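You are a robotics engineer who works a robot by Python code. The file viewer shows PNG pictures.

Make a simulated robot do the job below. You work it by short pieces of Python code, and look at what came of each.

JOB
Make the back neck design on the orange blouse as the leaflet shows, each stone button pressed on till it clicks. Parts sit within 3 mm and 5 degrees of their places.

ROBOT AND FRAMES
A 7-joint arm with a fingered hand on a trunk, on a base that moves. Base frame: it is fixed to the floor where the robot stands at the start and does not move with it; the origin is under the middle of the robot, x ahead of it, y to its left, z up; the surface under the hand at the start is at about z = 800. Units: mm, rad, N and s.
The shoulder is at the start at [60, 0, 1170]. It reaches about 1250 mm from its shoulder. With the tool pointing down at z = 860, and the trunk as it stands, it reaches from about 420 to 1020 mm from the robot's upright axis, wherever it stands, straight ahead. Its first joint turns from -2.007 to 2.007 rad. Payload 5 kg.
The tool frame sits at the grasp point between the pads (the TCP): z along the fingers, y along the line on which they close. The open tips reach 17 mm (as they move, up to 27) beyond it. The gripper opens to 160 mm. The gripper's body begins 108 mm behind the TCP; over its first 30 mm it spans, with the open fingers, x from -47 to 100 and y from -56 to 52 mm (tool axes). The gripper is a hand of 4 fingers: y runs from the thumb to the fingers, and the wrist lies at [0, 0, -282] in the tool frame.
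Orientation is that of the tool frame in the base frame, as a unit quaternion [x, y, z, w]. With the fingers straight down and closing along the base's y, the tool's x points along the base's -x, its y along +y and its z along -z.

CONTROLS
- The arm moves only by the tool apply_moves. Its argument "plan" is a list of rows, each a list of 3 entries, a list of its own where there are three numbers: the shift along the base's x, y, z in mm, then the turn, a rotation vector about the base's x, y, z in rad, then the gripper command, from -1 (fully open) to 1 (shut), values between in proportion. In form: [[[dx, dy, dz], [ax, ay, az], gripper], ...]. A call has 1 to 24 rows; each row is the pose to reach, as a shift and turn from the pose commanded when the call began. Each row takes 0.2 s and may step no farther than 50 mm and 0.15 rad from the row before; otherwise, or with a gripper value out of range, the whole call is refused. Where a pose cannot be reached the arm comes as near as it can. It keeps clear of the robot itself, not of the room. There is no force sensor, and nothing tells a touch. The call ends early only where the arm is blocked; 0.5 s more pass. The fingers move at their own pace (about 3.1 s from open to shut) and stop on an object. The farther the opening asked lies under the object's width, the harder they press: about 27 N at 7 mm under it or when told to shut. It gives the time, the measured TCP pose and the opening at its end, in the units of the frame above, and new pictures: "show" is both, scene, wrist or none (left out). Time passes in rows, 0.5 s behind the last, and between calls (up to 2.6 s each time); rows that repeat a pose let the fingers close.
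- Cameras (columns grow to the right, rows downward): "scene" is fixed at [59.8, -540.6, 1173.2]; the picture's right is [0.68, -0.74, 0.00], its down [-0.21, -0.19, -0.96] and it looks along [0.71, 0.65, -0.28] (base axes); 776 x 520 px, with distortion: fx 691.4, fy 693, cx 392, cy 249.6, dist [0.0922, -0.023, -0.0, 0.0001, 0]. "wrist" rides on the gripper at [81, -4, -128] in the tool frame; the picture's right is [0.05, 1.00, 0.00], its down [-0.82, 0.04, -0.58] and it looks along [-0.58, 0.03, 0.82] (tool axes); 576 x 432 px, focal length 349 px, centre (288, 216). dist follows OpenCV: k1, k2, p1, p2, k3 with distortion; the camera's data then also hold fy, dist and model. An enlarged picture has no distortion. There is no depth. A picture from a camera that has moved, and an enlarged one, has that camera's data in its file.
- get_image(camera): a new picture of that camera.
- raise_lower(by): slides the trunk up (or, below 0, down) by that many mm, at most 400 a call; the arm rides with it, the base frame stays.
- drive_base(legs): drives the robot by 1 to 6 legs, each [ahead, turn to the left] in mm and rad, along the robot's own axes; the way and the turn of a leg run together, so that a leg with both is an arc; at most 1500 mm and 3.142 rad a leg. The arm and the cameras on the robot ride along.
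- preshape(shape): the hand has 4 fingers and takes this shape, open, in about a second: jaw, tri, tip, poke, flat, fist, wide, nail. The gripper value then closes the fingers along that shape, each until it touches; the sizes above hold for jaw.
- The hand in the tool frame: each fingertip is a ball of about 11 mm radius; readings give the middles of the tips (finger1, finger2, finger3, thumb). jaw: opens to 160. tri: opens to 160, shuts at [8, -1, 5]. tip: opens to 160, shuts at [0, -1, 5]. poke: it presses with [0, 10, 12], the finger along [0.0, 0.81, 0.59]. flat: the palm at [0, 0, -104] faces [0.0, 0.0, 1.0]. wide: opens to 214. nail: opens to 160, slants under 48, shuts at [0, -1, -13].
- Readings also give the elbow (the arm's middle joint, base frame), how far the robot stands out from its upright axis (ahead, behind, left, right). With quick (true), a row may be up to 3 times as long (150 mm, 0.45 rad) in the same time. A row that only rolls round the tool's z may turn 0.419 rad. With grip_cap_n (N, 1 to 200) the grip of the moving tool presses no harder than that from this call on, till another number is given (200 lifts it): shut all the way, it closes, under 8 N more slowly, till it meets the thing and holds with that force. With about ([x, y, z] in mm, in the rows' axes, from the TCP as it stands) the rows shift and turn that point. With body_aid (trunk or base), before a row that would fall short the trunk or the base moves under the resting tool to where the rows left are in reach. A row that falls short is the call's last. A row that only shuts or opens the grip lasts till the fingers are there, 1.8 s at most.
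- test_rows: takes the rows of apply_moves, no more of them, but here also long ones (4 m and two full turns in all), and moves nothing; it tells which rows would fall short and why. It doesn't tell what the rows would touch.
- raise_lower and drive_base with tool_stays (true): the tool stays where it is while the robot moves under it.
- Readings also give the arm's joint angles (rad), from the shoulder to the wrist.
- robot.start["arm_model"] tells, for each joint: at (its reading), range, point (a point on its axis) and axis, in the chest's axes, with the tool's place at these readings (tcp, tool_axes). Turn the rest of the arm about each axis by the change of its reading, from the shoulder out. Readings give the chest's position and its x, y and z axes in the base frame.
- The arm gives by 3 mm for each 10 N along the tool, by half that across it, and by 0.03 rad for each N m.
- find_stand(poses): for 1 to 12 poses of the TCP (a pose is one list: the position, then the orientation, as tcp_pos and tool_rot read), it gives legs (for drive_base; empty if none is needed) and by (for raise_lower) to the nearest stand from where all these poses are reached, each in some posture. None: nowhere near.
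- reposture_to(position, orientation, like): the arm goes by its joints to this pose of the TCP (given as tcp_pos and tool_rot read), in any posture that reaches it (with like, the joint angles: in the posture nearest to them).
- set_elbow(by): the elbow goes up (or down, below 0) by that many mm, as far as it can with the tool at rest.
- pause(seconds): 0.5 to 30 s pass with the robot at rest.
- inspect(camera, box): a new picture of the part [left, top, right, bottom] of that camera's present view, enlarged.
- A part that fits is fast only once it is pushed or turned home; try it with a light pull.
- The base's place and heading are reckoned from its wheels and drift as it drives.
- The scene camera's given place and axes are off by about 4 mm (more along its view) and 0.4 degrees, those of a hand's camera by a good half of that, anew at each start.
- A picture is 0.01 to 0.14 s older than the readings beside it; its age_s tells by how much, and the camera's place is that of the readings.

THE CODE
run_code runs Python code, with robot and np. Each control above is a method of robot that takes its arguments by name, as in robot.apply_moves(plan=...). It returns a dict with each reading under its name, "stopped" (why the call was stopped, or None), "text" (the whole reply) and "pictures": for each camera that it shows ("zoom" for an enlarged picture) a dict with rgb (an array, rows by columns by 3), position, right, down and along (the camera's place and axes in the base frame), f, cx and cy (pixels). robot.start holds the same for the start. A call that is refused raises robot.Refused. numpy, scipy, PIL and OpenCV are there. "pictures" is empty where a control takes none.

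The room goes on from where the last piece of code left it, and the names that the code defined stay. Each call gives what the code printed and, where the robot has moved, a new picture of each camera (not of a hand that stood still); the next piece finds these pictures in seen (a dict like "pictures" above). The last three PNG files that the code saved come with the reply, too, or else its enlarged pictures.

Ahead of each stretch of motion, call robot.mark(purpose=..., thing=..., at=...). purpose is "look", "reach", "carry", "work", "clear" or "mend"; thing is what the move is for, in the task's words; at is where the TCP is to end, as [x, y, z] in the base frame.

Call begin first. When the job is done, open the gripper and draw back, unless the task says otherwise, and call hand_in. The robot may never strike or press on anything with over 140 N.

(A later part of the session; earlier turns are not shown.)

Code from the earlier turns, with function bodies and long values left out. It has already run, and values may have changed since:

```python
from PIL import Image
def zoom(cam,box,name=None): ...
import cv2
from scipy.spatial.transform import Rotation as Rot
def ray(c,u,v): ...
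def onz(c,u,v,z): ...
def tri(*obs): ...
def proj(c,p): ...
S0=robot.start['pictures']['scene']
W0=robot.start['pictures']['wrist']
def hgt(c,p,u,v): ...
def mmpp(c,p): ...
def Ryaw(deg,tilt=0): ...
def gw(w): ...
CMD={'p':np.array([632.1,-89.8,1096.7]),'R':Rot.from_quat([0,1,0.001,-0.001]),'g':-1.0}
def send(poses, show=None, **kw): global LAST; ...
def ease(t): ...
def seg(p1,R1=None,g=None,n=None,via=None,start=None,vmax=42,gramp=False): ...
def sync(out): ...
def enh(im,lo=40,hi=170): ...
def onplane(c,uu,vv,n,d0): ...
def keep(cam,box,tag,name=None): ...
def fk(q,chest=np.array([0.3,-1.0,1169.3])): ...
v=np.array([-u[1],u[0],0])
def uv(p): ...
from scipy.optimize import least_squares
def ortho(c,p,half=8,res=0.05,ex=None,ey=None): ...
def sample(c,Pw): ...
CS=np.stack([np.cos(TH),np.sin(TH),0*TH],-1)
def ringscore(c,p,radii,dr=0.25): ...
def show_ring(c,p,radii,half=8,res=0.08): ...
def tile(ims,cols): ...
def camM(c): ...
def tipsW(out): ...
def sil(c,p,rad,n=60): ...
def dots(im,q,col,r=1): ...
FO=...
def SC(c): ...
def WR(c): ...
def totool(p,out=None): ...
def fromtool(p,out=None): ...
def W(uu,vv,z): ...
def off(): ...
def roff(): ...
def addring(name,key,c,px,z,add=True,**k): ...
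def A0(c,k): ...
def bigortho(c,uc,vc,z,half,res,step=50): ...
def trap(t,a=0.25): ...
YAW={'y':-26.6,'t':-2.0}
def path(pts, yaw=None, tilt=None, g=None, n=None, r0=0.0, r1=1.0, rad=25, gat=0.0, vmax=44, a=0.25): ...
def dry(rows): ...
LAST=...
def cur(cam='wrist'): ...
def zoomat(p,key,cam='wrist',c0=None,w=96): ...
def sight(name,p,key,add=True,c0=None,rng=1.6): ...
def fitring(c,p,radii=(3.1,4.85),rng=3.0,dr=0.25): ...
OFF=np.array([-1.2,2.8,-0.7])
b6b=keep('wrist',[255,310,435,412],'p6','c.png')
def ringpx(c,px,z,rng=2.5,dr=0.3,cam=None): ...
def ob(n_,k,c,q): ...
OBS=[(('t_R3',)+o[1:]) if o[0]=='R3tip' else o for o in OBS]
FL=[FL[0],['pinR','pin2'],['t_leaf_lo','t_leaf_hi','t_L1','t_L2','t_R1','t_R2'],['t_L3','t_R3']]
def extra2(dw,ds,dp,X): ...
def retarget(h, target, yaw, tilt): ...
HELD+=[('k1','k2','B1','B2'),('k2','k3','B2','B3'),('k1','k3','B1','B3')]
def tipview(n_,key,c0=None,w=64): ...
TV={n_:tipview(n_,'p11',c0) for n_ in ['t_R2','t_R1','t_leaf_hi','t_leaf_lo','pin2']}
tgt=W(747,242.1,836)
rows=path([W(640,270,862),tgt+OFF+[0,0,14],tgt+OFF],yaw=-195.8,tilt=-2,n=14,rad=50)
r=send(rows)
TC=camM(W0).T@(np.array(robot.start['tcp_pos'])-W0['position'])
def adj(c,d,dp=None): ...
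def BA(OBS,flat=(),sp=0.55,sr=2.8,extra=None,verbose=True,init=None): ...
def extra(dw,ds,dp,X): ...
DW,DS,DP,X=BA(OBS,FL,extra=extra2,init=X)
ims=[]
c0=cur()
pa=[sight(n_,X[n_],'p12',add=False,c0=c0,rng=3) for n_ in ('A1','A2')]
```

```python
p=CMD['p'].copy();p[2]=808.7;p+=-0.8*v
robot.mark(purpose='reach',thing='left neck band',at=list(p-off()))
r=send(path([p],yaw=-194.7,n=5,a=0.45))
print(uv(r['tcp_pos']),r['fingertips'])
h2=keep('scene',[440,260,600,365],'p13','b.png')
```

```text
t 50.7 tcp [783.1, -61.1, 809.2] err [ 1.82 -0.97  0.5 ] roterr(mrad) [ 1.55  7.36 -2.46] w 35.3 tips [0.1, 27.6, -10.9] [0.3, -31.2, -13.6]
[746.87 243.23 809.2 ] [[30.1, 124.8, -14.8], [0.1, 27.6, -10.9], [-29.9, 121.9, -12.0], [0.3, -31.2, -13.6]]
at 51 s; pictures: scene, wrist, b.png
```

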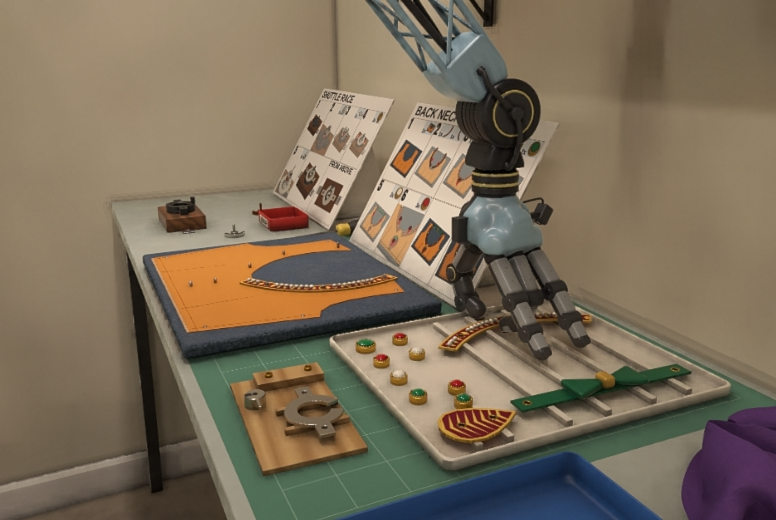

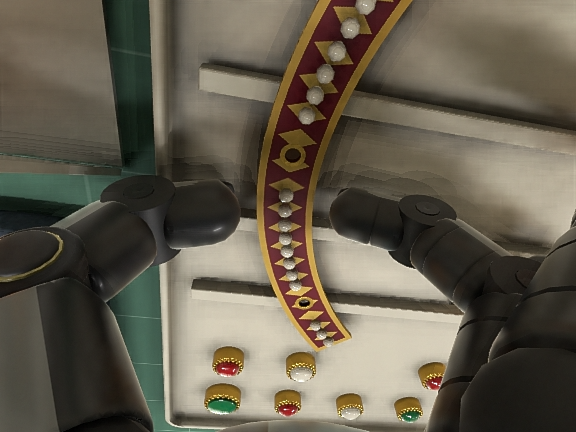

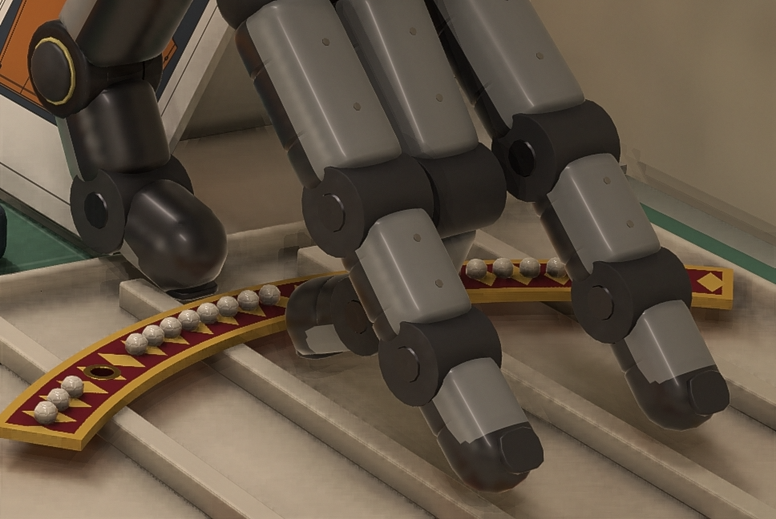

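```python
r=send([(CMD['p'],CMD['R'],gw(8))]*2,grip_cap_n=5)
print(r['fingertips'])
robot.mark(purpose='carry',thing='left neck band',at=list(CMD['p']-off()+[0,0,28]))
r=send(path([CMD['p']+[0,0,28]],n=5,a=0.3))
print(uv(r['tcp_pos']),r['fingertips'])
h1=keep('wrist',[220,125,360,230],'p14','a.png')
h2=keep('scene',[430,260,610,360],'p14','b.png')
```

```text
t 52.2 tcp [782.7, -62.8, 810.6] err [ 1.42 -2.67  1.9 ] roterr(mrad) [-4.66  6.11 -4.39] w 15.0 tips [-0.1, 15.6, -12.0] [-0.2, -23.0, -14.4]
[[30.5, 113.8, -5.5], [-0.1, 15.6, -12.0], [-30.2, 113.9, -5.7], [-0.2, -23.0, -14.4]]
t 53.6 tcp [782.8, -62.1, 837.9] err [ 1.52 -1.97  1.2 ] roterr(mrad) [ 1.29  5.38 -2.42] w 13.8 tips [0.1, 16.0, -10.5] [-0.2, -23.0, -14.4]
[746.98 242.19 837.9 ] [[29.9, 99.8, 1.5], [0.1, 16.0, -10.5], [-30.5, 108.0, -0.8], [-0.2, -23.0, -14.4]]
at 54 s; pictures: scene, wrist, a.png, b.png
```

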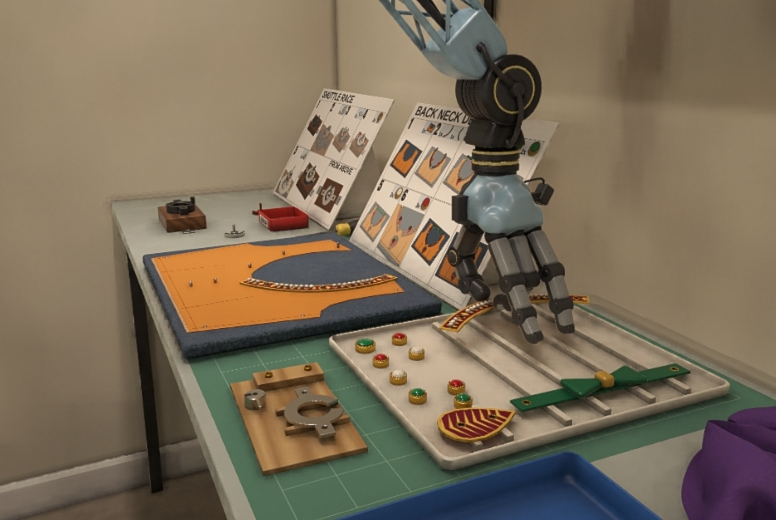

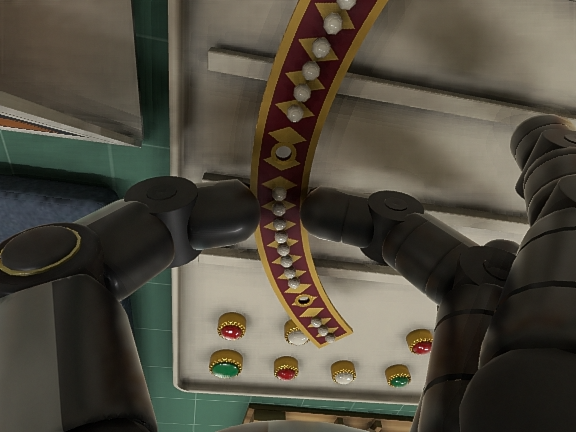

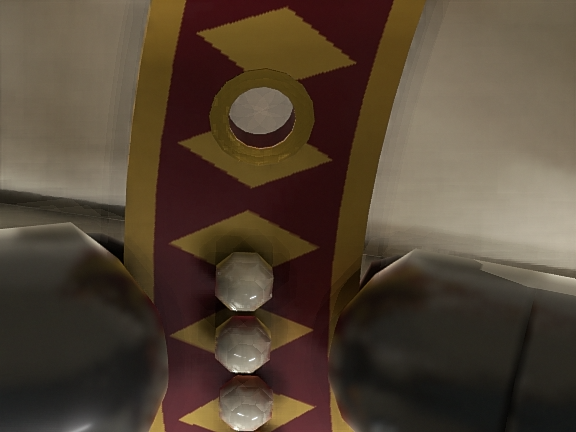

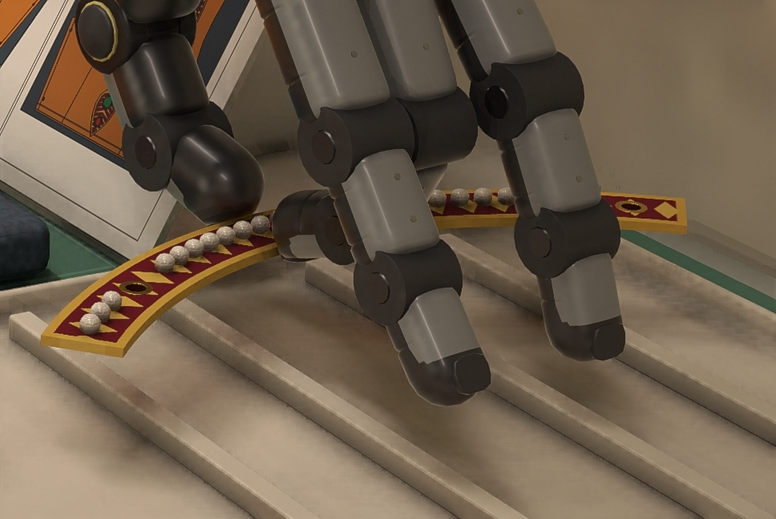

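```python
ims=[]
z=keep('wrist',[256,265,352,337],'p14')
a1=ringpx(z,(288,216),842);s1=ringpx(h2,(135,288),842,rng=1.5,dr=0.4);a2=ringpx(h1,(262,118),842);s3=ringpx(h2,(631,206),842,rng=1.5,dr=0.4)
Image.fromarray(tile(ims,4)).save('a.png')
def fitrigid(model,obs,z0):
    # model: dict name->3D point on the tray; obs: (name,cam,pixel); returns world points
    names=list(model);M=np.array([model[k] for k in names]);c=M.mean(0)
    P0=np.array([onz(cc,*q,z0) for n_,cc,q in obs]);Q0=np.array([model[n_] for n_,cc,q in obs])
    a=Q0-Q0.mean(0);b=P0-P0.mean(0);th=np.arctan2((a[:,0]*b[:,1]-a[:,1]*b[:,0]).sum(),(a[:,:2]*b[:,:2]).sum())
    def tf(x):return dict(zip(names,(Rot.from_rotvec([x[3],x[4],0])*Rot.from_rotvec([0,0,x[5]])).apply(M-Q0.mean(0))+x[:3]))
    def res(x):
        T=tf(x);return np.r_[np.concatenate([(proj(cc,T[n_])-q)*mmpp(cc,T[n_])/0.3 for n_,cc,q in obs]),x[3]/0.1,x[4]/0.1]
    o=least_squares(res,np.r_[P0.mean(0),0,0,th]);print('rigid res',o.fun[:-2]*0.3,'tilt deg',np.degrees(o.x[3:]))
    return tf(o.x)
MA={k:X[k] for k in ('A1','A2','A3')}
T=fitrigid(MA,[('A1',a1[0],a1[1]),('A1',s1[0],s1[1]),('A2',a2[0],a2[1]),('A3',s3[0],s3[1])],842)
hA={k:totool(p) for k,p in T.items()};print(hA,T)
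```

```text
rigid res [ 0.35 -0.79 -0.68 -0.68  0.72 -0.18 -0.53 -0.08] tilt deg [ 3.07 -0.69  2.75]
{'A1': array([-62.38,  11.18,  -2.53]), 'A2': array([22.74, -3.01, -4.12]), 'A3': array([113.56,  39.91,  -0.53])} {'A1': array([719.68, -56.84, 841.16]), 'A2': array([805.61, -64.88, 841.78]), 'A3': array([ 882.37, -129.72,  839.2 ])}
at 54 s; pictures: a.png
```

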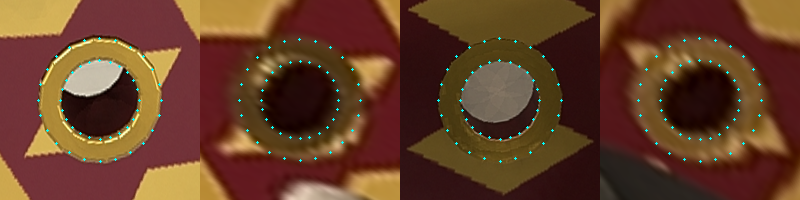

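```python
def alignpose(h,tg,tilt,yaw0,dz):
    # tool points h (n,3) onto targets tg (n,3) in xy; first returns TCP, yaw
    h=np.array(h);tg=np.array(tg)
    def res(x):return (Ryaw(x[2],tilt).apply(h)[:,:2]+x[:2]-tg[:,:2]).ravel()
    o=least_squares(res,np.r_[tg.mean(0)[:2],yaw0]);Rn=Ryaw(o.x[2],tilt)
    z=np.max(tg[:,2]+dz-Rn.apply(h)[:,2]);print('fit',o.fun,'heights over tips',z+Rn.apply(h)[:,2]-tg[:,2])
    return np.r_[o.x[:2],z],o.x[2]
OFF=np.array([-1.5,2.3,-0.8])
pt,yw=alignpose([hA[k] for k in ('A1','A2','A3')],[X['t_L'+k] for k in '123'],-6.5,-178,6.5);print(pt,yw,uv(pt))
rows=path([W(720,236,866),W(590,250,868),pt+OFF+[0,0,24],pt+OFF],yaw=yw,tilt=-6.5,n=22,rad=45,r0=0.1,r1=0.85)
print(len(rows),dry(rows))
for p,R,g in rows:print(uv(p),end=' ')
```

```text
fit [-0.    0.01  0.02 -0.02 -0.01  0.01] heights over tips [7.95 7.94 6.5 ]
[756.73 365.88 834.76] -177.60924916836828 [559.11 627.61 834.76]
22 every row is in reach
fingertips at the last pose, as now bent (base frame): [[791.0, 268.0, 844.0], [757.0, 351.0, 848.0], [731.0, 257.0, 848.0], [755.0, 390.0, 846.0]]
[742.91 242.86 838.95] [737.2  241.15 845.7 ] [726.64 238.77 855.93] [706.81 238.69 862.58] [680.08 240.52 865.97] [647.99 243.75 867.11] [616.38 251.77 867.46] [596.18 277.33 867.12] [586.47 308.81 866.41] [582.   341.5  865.58] [579.12 374.39 864.71] [576.25 407.28 863.84] [573.37 440.17 862.97] [570.5  473.07 862.1 ] [567.62 505.96 861.23] [564.74 538.85 860.36] [561.93 570.99 859.5 ] [559.58 597.89 858.46] [557.78 618.51 855.08] [556.85 629.16 845.98] [556.85 629.16 836.97] [556.85 629.16 833.96]
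at 54 s; pictures: scene, wrist
```

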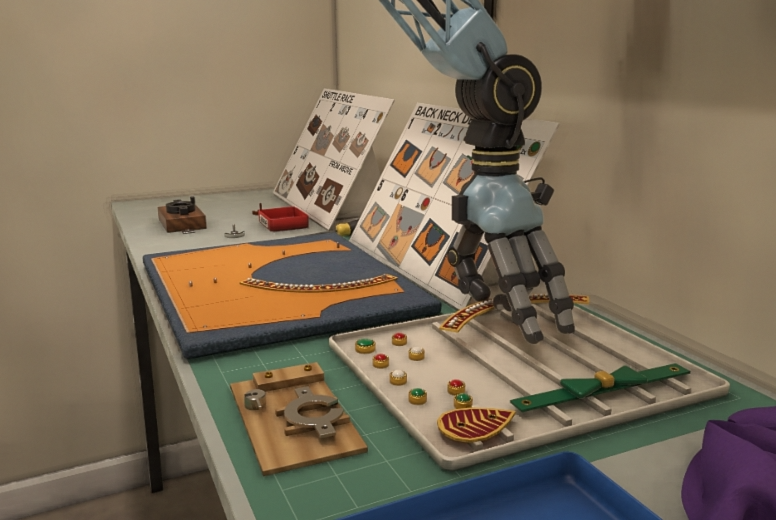

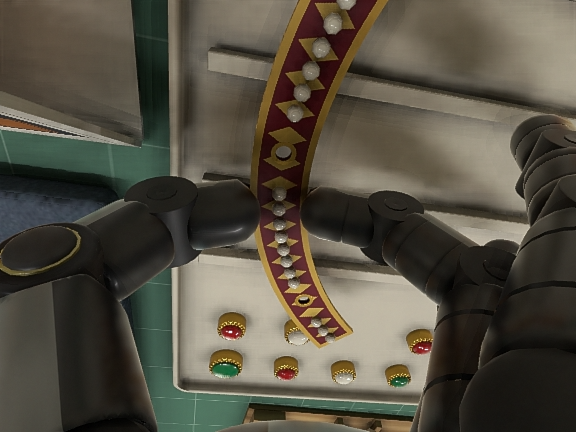

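```python
rows=[(p+[0,0,1.5],R,g) for p,R,g in rows]
robot.mark(purpose='carry',thing='left neck band',at=list(pt+[0,0,1.5]))
r=send(rows)
print(uv(r['tcp_pos']),r['fingertips'],r['joint angles'])
q3=keep('wrist',[236,116,332,188],'p15');q4=keep('wrist',[256,265,352,337],'p15')
q5=keep('scene',[225,230,315,290],'p15','b.png');q6=keep('scene',[270,220,360,280],'p15','c.png')
```

```text
t 58.3 tcp [756.1, 366.9, 836.9] err [ 0.87 -1.28  1.44] roterr(mrad) [1.29 2.41 0.22] w 13.7 tips [-0.1, 15.9, -12.2] [-0.2, -23.0, -14.4]
[558.14 628.32 836.9 ] [[29.9, 99.8, 1.5], [-0.1, 15.9, -12.2], [-30.5, 108.0, -0.8], [-0.2, -23.0, -14.4]] [-0.831, 1.061, -0.532, 1.354, 0.468, 0.906, 1.754]
at 58 s; pictures: scene, wrist, b.png, c.png
```

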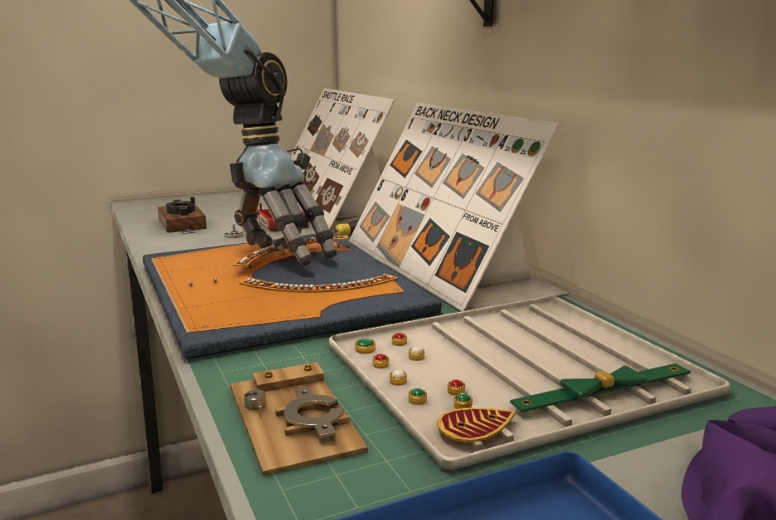

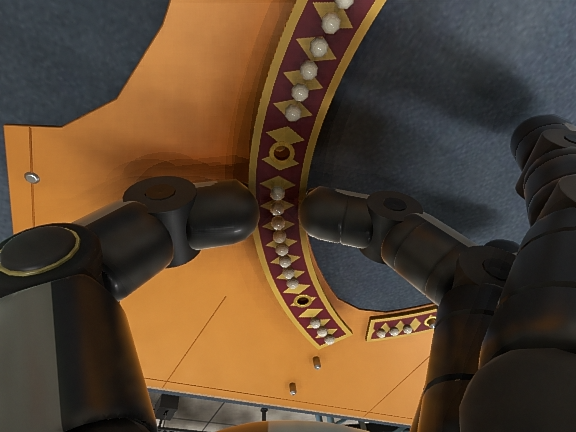

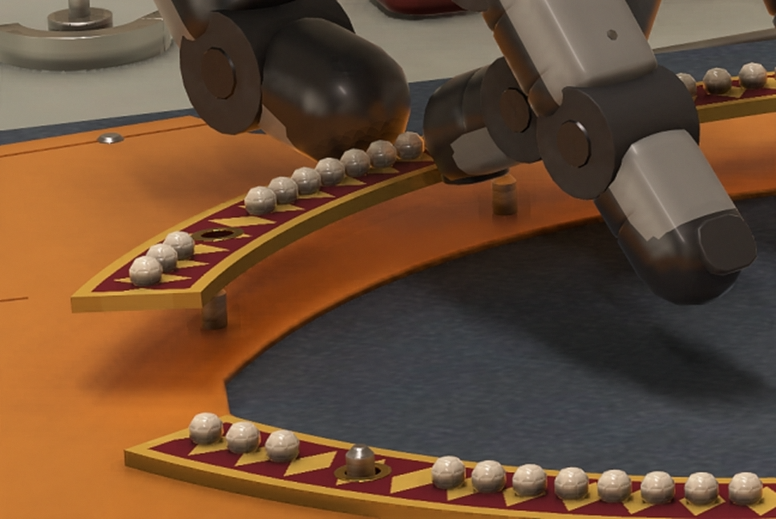

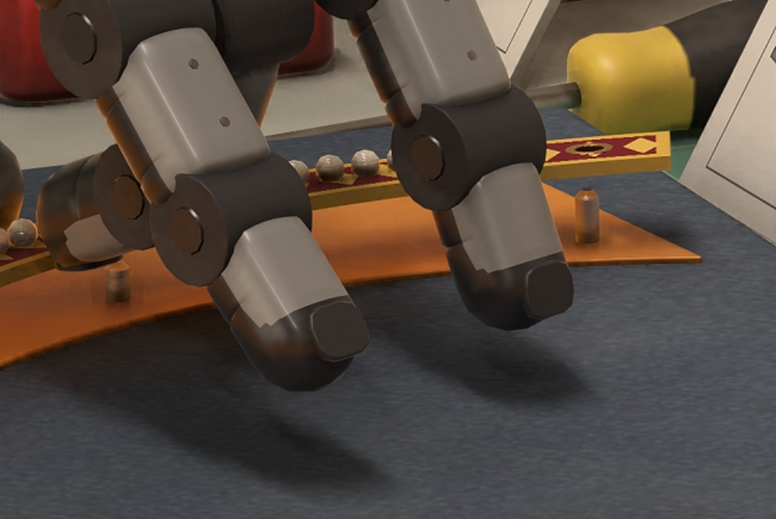

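```python
c0=cur()
X['pinL']=onz(SC(q5),110,137,823.4)
ob('pinL','S',q5,(110,136.5));FL[1].append('pinL')
TV={n_:tipview(n_,'p15',c0) for n_ in ['t_R1','t_leaf_hi','t_leaf_lo','pinL']}
Image.fromarray(tile([t[1] for t in TV.values()],2)).save('a.png')
Image.fromarray(tile([q3['rgb'],q4['rgb']],2)).save('b.png')
def tvob(key,d,cols):
    for i,(n_,t) in enumerate(TV.items()):
        if n_ in d:
            z=t[0];px=d[n_];ob(n_,key,z,(z['crop'][0]+(px[0]-400*(i%cols)-0.5)/2,z['crop'][1]+(px[1]-400*(i//cols)-0.5)/2))
```

```text
at 58 s; pictures: a.png, b.png
```

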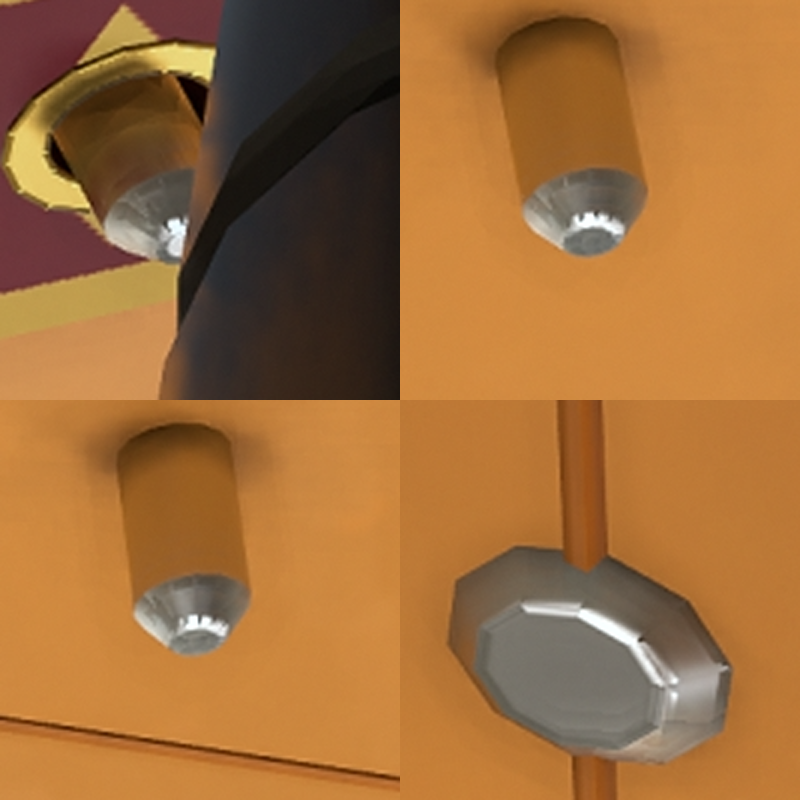

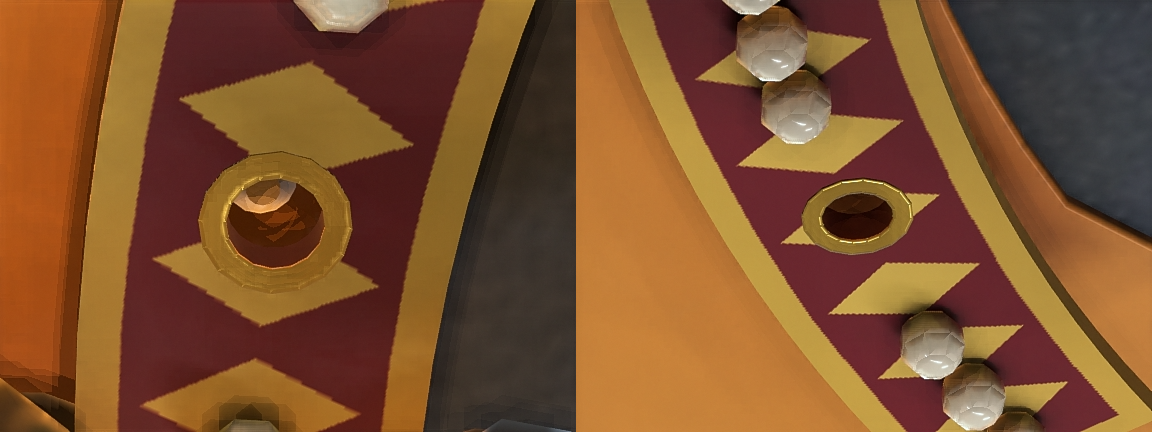

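```python
tvob('p15',dict(t_leaf_hi=(586,239),t_leaf_lo=(197,641),pinL=(570,680)),2)
Image.fromarray(cv2.resize(q3['rgb'][140:300,190:360],None,fx=4,fy=4,interpolation=cv2.INTER_CUBIC)).save('b.png')
ob('t_L2','p15',q3,(259.5,181.5))
ims=[]
addring('m1','p15',q4,(282,216),840,rng=1);addring('m1','S',q5,(216,234),840,rng=1,dr=0.4);addring('m2','p15',q3,(276,221),840,rng=1);addring('m3','S',q6,(589,149),840,rng=1,dr=0.4)
ob('t_L3','S',q6,(586,190))
HELD+=[('m1','m2','A1','A2'),('m2','m3','A2','A3'),('m1','m3','A1','A3')]
DW,DS,DP,X=BA(OBS,FL,extra=extra2,init={**X,**{'m'+i:X['t_L'+i]+[0,0,9] for i in '123'}},verbose=False)
for i in '123':print(i,X['m'+i]-X['t_L'+i],totool(X['m'+i]))
print(DP['p15'])
cc=adj(q3,DW,DP['p15']);im=q3['rgb'].copy()
dots(im,proj(cc,X['t_L2']+CS[::3]*1.1),(0,255,0));dots(im,proj(cc,X['t_L2']+[0,0,-1.5]+CS[::3]*2.5),(0,255,255))
Image.fromarray(np.hstack([cv2.resize(i_[130:330,180:380],None,fx=2.5,fy=2.5,interpolation=cv2.INTER_CUBIC) for i_ in (im,q3['rgb'])])).save('a.png')
Image.fromarray(tile(ims,4)).save('c.png')
```

```text
m1 p15 [505.89 591.24 840.  ] 1.031 [281.16 216.71]
m1 S [509.04 595.01 840.  ] 0.972 [216.31 233.51]
m2 p15 [577.93 641.43 840.  ] 1.016 [274.81 222.87]
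m3 S [682.61 648.41 840.  ] 0.91 [587.91 148.4 ]
cost 75.0 n 137 dw [ 0.36  0.98 -0.98 -1.28  2.16  0.25] ds [ 1.12  5.13 -8.69 -3.96  0.2   1.6 ]
1 [ 1.44 -0.22 10.16] [-60.91  12.01  -2.2 ]
2 [1.34 0.01 9.36] [24.16 -2.73 -3.23]
3 [1.63 0.94 8.75] [115.24  39.64  -0.91]
[ 0.56 -0.35 -0.58 -0.91 -2.48 -2.42]
at 58 s; pictures: b.png, a.png, c.png
```

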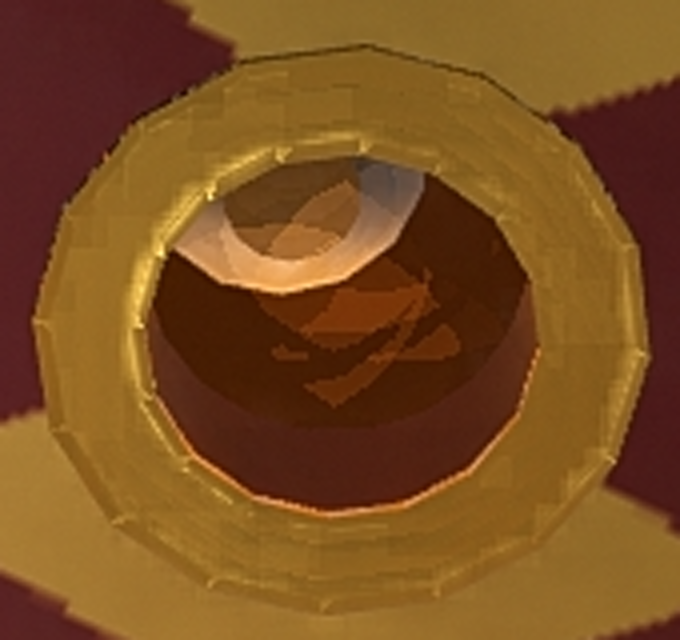

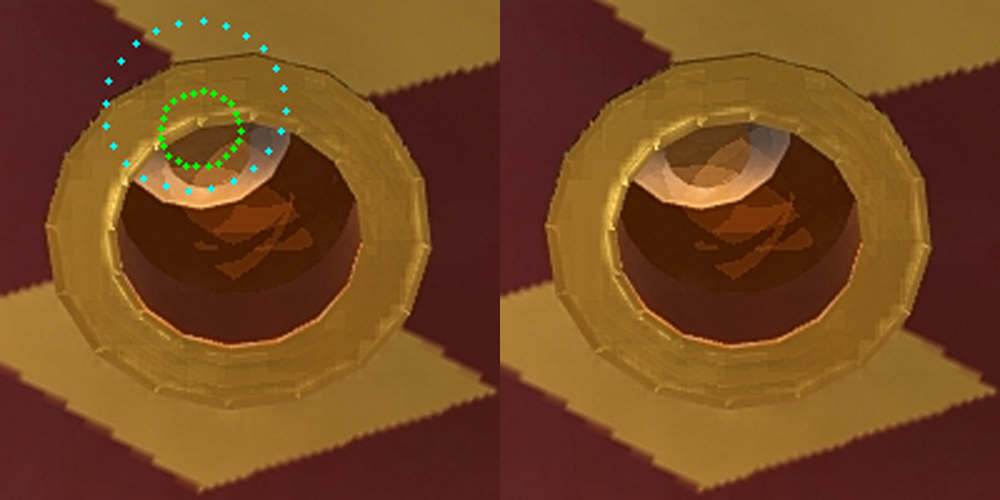

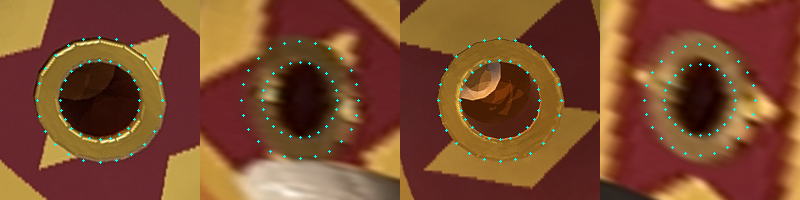

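```python
OBS=[o for o in OBS if not(o[0]=='t_L2' and o[1]=='p15')];ob('t_L2','p15',q3,(262.6,188.3))
DW,DS,DP,X=BA(OBS,FL,extra=extra2,init=X,verbose=False)
for i in '123':print(i,X['m'+i]-X['t_L'+i],totool(X['m'+i]))
D=np.array([X['m'+i]-X['t_L'+i] for i in '123']);Pm=np.array([X['m'+i] for i in '123'])-LAST['tcp_pos']
o=least_squares(lambda x:(D[:,:2]+x[:2]+x[2]*np.c_[-Pm[:,1],Pm[:,0]]).ravel(),[0,0,0]);print(o.x[:2],np.degrees(o.x[2]),o.fun)
p=CMD['p']+[o.x[0],o.x[1],-5.2]
robot.mark(purpose='carry',thing='left neck band',at=list(p-off()))
r=send(path([p],yaw=YAW['y']+np.degrees(o.x[2]),n=3,a=0.45))
q3=keep('wrist',[236,116,332,188],'p16');q4=keep('wrist',[256,265,352,337],'p16')
Image.fromarray(tile([q3['rgb'],q4['rgb']],2)).save('a.png')
q5=keep('scene',[225,230,315,290],'p16','b.png');q6=keep('scene',[270,220,360,280],'p16','c.png')
```

```text
cost 75.4 n 137 dw [ 0.38  0.95 -0.99 -1.36  2.24 -0.1 ] ds [ 1.45  5.1  -8.61 -4.02 -0.16  1.51]
1 [ 1.67  0.02 10.07] [-60.97  12.04  -2.13]
2 [1.59 0.19 8.85] [24.06 -2.76 -2.75]
3 [1.83 1.08 8.68] [115.18  39.55  -0.87]
[-1.6  -0.27] -0.3479203817720799 [-0.02  0.12  0.01 -0.22  0.01  0.1 ]
t 59.4 tcp [755.5, 365.8, 831.8] err [ 1.88 -2.11  1.54] roterr(mrad) [-0.66 -0.08 -1.59] w 13.7 tips [-0.1, 15.9, -12.2] [-0.2, -23.0, -14.4]
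at 59 s; pictures: scene, wrist, a.png, b.png, c.png
```

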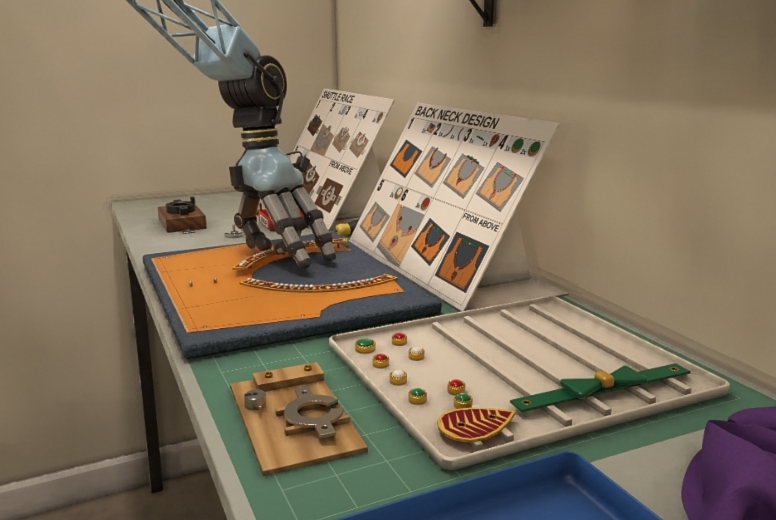

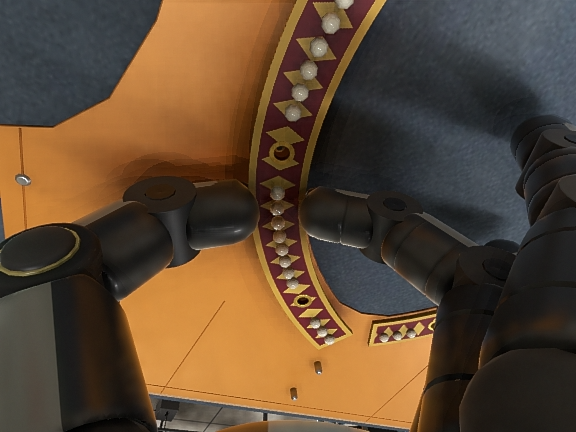

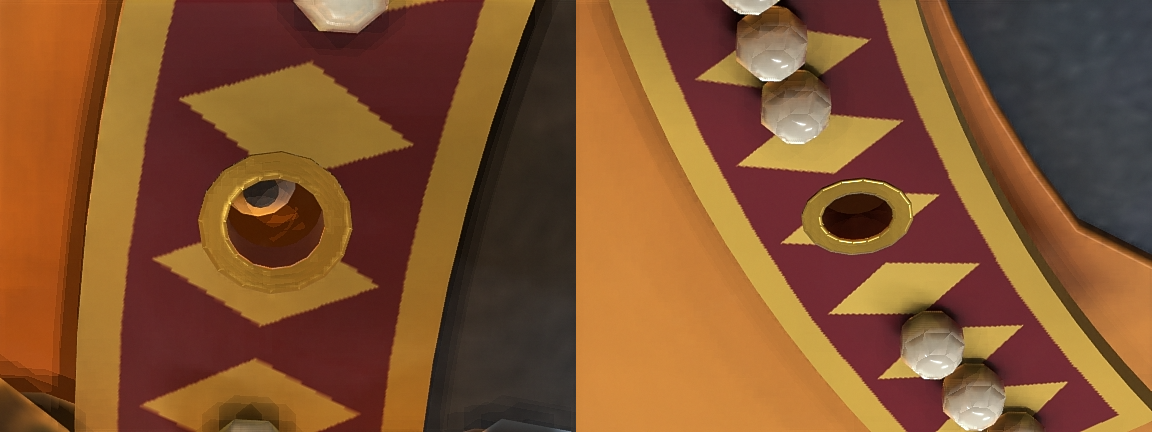

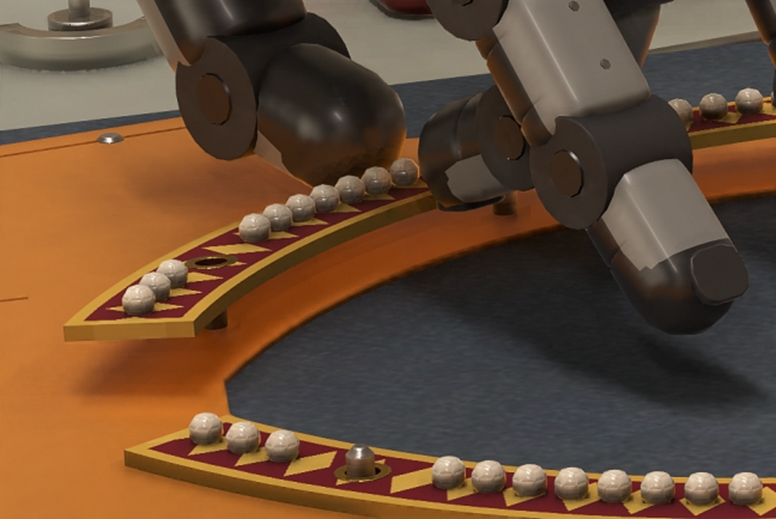

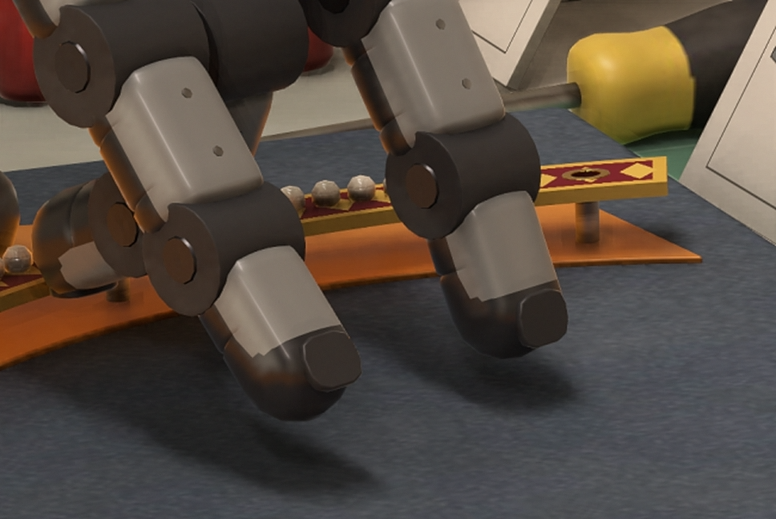

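```python
cc=WR(q3);zr=X['m2'][2]-5.1
d2=onz(cc,274.8,222.9,zr)-onz(cc,261,191.5,X['t_L2'][2]);print(d2)
ims=[]
for i,(c_,px) in {'1':(q5,(210,262)),'3':(q6,(583,174))}.items():
    zz=X['m'+i][2]-5.1;d=onz(SC(c_),*px,zz)-X['t_L'+i];print(i,d,d@S0['right'])
cor=-d2[:2]*0.9
p=CMD['p']+[cor[0],cor[1],-7.0];print(cor)
robot.mark(purpose='carry',thing='left neck band',at=list(p-off()))
r=send([(CMD['p']+[cor[0],cor[1],dz],CMD['R'],CMD['g']) for dz in (-0.5,-2.5,-5,-7)])
print(r['fingertips'])
q3=keep('wrist',[236,116,332,188],'p17');q4=keep('wrist',[256,265,352,337],'p17')
Image.fromarray(tile([q3['rgb'],q4['rgb']],2)).save('a.png')
q5=keep('scene',[225,220,365,305],'p17','b.png')
```

```text
[-0.47 -0.59  3.75]
1 [-0.37  0.09  4.97] -0.316423587012368
3 [-0.33  0.6   3.58] -0.6679324879660982
[0.43 0.53]
t 60.5 tcp [756.0, 367.4, 824.9] err [ 1.95 -1.04  1.64] roterr(mrad) [ 3.3   1.87 -3.69] w 14.3 tips [-0.1, 15.9, -12.2] [-0.2, -23.0, -14.4]
[[29.9, 99.8, 1.5], [-0.1, 15.9, -12.2], [-30.5, 108.0, -0.8], [-0.2, -23.0, -14.4]]
at 61 s; pictures: scene, wrist, a.png, b.png
```

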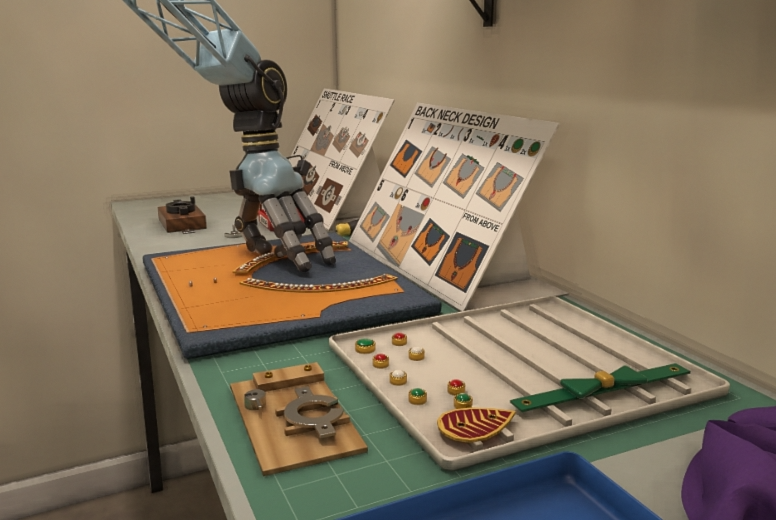

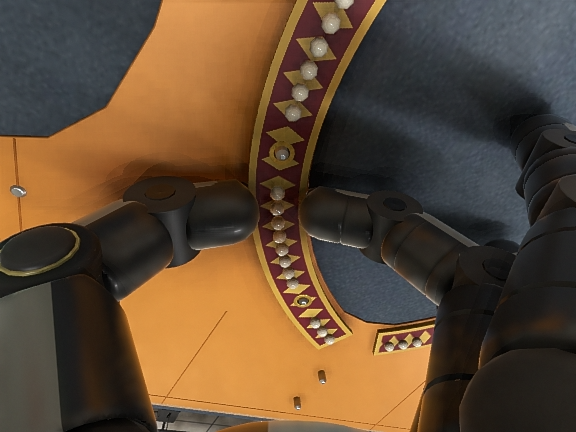

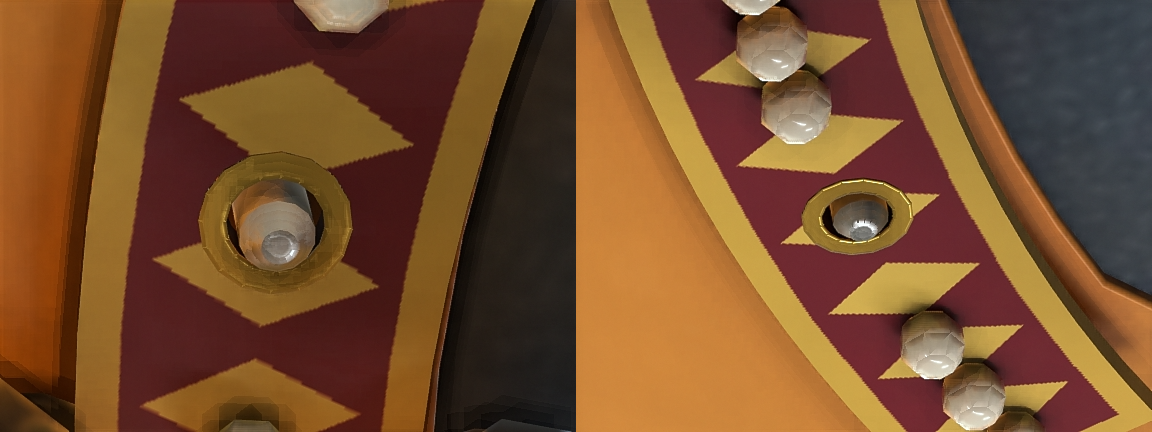

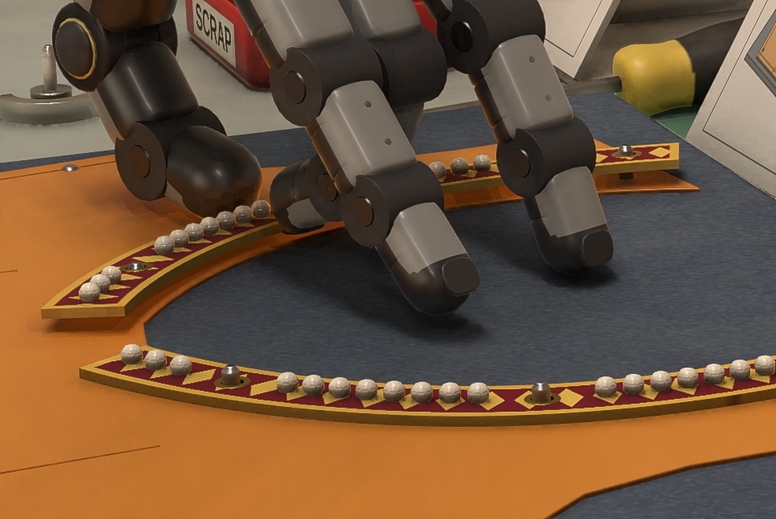

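```python
robot.mark(purpose='clear',thing='left neck band',at=list(np.array(LAST['tcp_pos'])+[0,0,18]))
p=CMD['p'].copy()
r=send([(p+[0,0,0.8],CMD['R'],gw(35))]*3+[(p+[0,0,dz],CMD['R'],gw(35)) for dz in (2,8,18)])
print(r['fingertips'])
q5=keep('scene',[225,220,405,310],'p18','a.png')
sT1=keep('scene',[430,365,560,452],'S');sT2=keep('scene',[555,345,705,420],'S');sT3=keep('scene',[345,322,485,416],'S')
ims=[]
N={}
for n_,c_,px in [('leaf1',sT1,None),('leaf2',sT1,None),('bow1',sT1,None),('bow2',sT2,None)]:
    q=proj(SC(c_),X[n_]+3*v);N[n_]=ringpx(c_,q,814.65,rng=6,dr=0.4)[2];print(n_,uv(N[n_]),uv(N[n_]-X[n_]))
Image.fromarray(tile(ims,4)).save('b.png')
Image.fromarray(np.hstack([bigortho(WR(b6b),595,50,814.4,60,0.2,10),bigortho(SC(sT1),595,50,814.4,60,0.2,10)])).save('c.png')
```

```text
t 64.0 tcp [755.2, 365.7, 841.7] err [ 1.15 -2.74  0.44] roterr(mrad) [ 3.3   1.87 -3.69] w 34.9 tips [-0.8, 28.4, -11.2] [0.8, -31.3, -13.5]
[[30.0, 124.2, -14.8], [-0.8, 28.4, -11.2], [-30.4, 124.6, -15.5], [0.8, -31.3, -13.5]]
leaf1 [576.48  34.06 814.65] [0.06 0.87 0.07]
leaf2 [612.48  34.14 814.65] [0.16 0.85 0.09]
bow1 [660.61  44.09 814.65] [-0.15  8.19  0.09]
bow2 [859.2   39.58 814.65] [-0.36  3.26  0.08]
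at 64 s; pictures: scene, wrist, a.png, b.png, c.png
```

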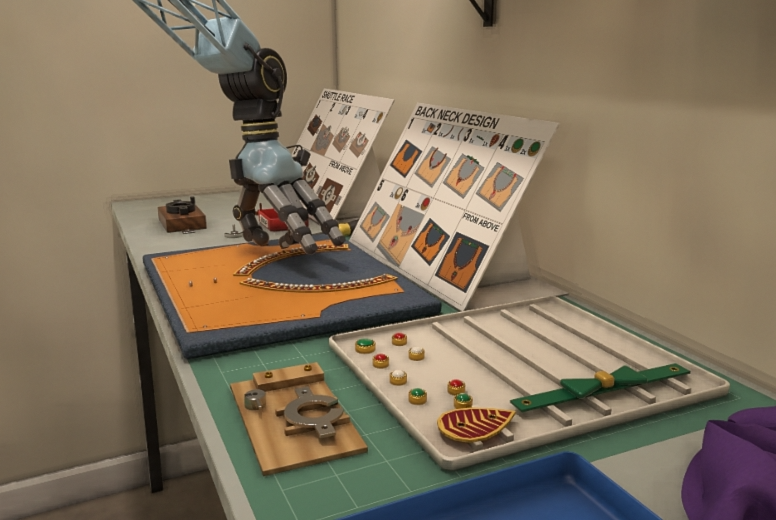

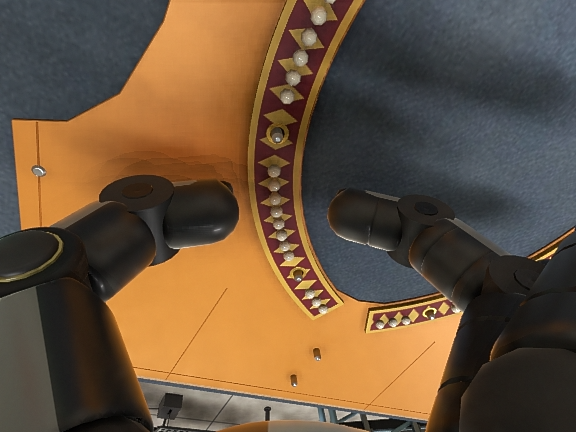

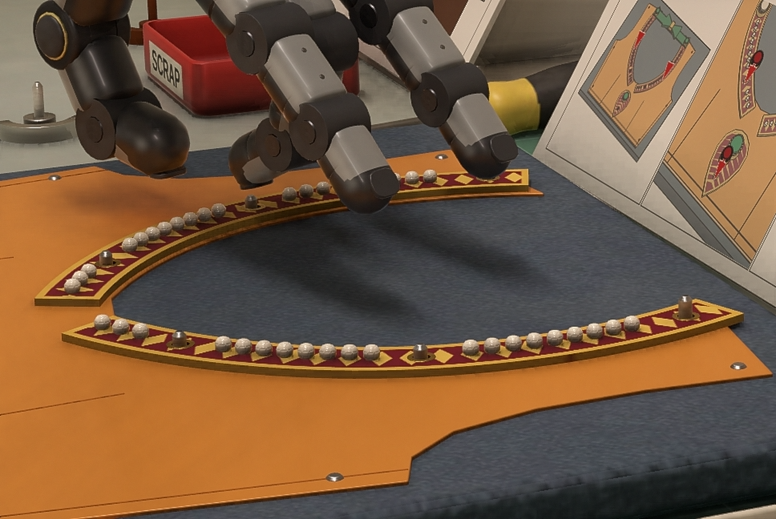

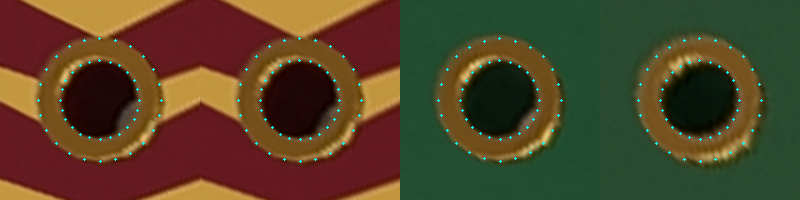

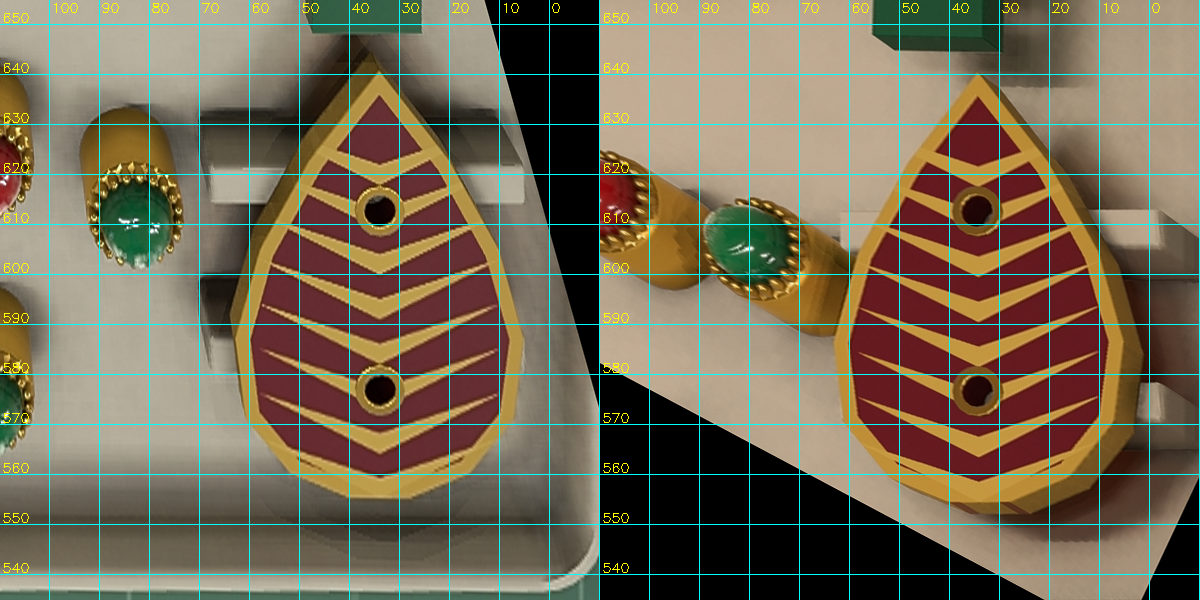

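```python
c0=cur()
TV={n_:tipview(n_,'p18',c0) for n_ in ['t_L2','t_L1','t_R1','t_leaf_hi','t_leaf_lo','pinL']}
Image.fromarray(tile([t[1] for t in TV.values()],3)).save('a.png')
bc=(N['bow1']+N['bow2'])/2;d=N['bow2']-N['bow1'];byaw=np.degrees(np.arctan2(d[1],d[0]));print(uv(bc),byaw)
tgt=np.r_[bc[:2],842]+1.0*v
rows=path([W(560,590,872),W(590,190,875),tgt+OFF+[0,0,22],tgt+OFF],yaw=byaw,tilt=-5,g=gw(36),n=24,rad=60,r0=0.04,r1=0.97,a=0.15)
print(len(rows),dry(rows))
for p,R,g in rows:print(uv(p),uv(p+R.apply([30,135,0]))[:2],uv(p+R.apply([-30,135,0]))[:2])
```

```text
[759.9   41.83 814.65] -23.802324875292676
24 every row is in reach
fingertips at the last pose, as now bent (base frame): [[740.0, -127.0, 868.0], [729.0, -227.0, 856.0], [795.0, -152.0, 868.0], [705.0, -281.0, 853.0]]
[556.06 625.35 844.11] [639.07 515.8 ] [584.49 490.88]
[557.26 614.54 852.64] [642.76 506.91] [588.76 480.75]
[559.26 594.41 863.13] [651.59 492.57] [599.42 462.94]
[561.82 563.49 868.54] [664.56 472.15] [615.87 437.09]
[564.4  530.52 871.19] [678.88 454.37] [635.56 412.87]
[566.93 497.46 872.47] [691.04 438.24] [654.01 391.03]
[569.42 464.38 872.94] [700.67 423.29] [670.69 371.32]
[571.9  431.29 873.19] [707.66 409.16] [685.33 353.47]
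[574.39 398.2  873.44] [711.93 395.47] [697.69 337.19]
[576.87 365.11 873.69] [713.44 381.85] [707.57 322.14]
[579.35 332.02 873.93] [712.2 367.9] [714.84 307.96]
[581.83 298.94 874.18] [708.29 353.23] [719.38 294.26]
[584.31 265.85 874.43] [701.85 337.48] [721.16 280.67]
[588.34 232.97 874.55] [694.59 320.5 ] [721.73 266.99]
[600.56 202.22 873.96] [693.39 303.9 ] [727.82 254.77]
[618.64 174.47 872.86] [696.18 288.26] [737.21 244.49]
[640.17 149.28 871.43] [700.86 272.9 ] [747.66 235.37]
[663.84 126.09 869.8 ] [706.45 257.07] [758.09 226.52]
[688.74 104.23 868.05] [712.42 239.93] [767.86 216.99]
[713.75  82.5  866.28] [718.03 220.2 ] [776.16 205.32]
[737.44  61.92 863.4 ] [725.52 199.19] [784.99 191.24]
[754.21  47.36 857.64] [731.98 183.34] [791.88 179.9 ]
[757.64  44.38 845.81] [730.92 179.56] [790.91 178.1 ]
[757.64  44.38 841.2 ] [730.7  179.52] [790.69 178.15]
at 64 s; pictures: scene, wrist, a.png
```

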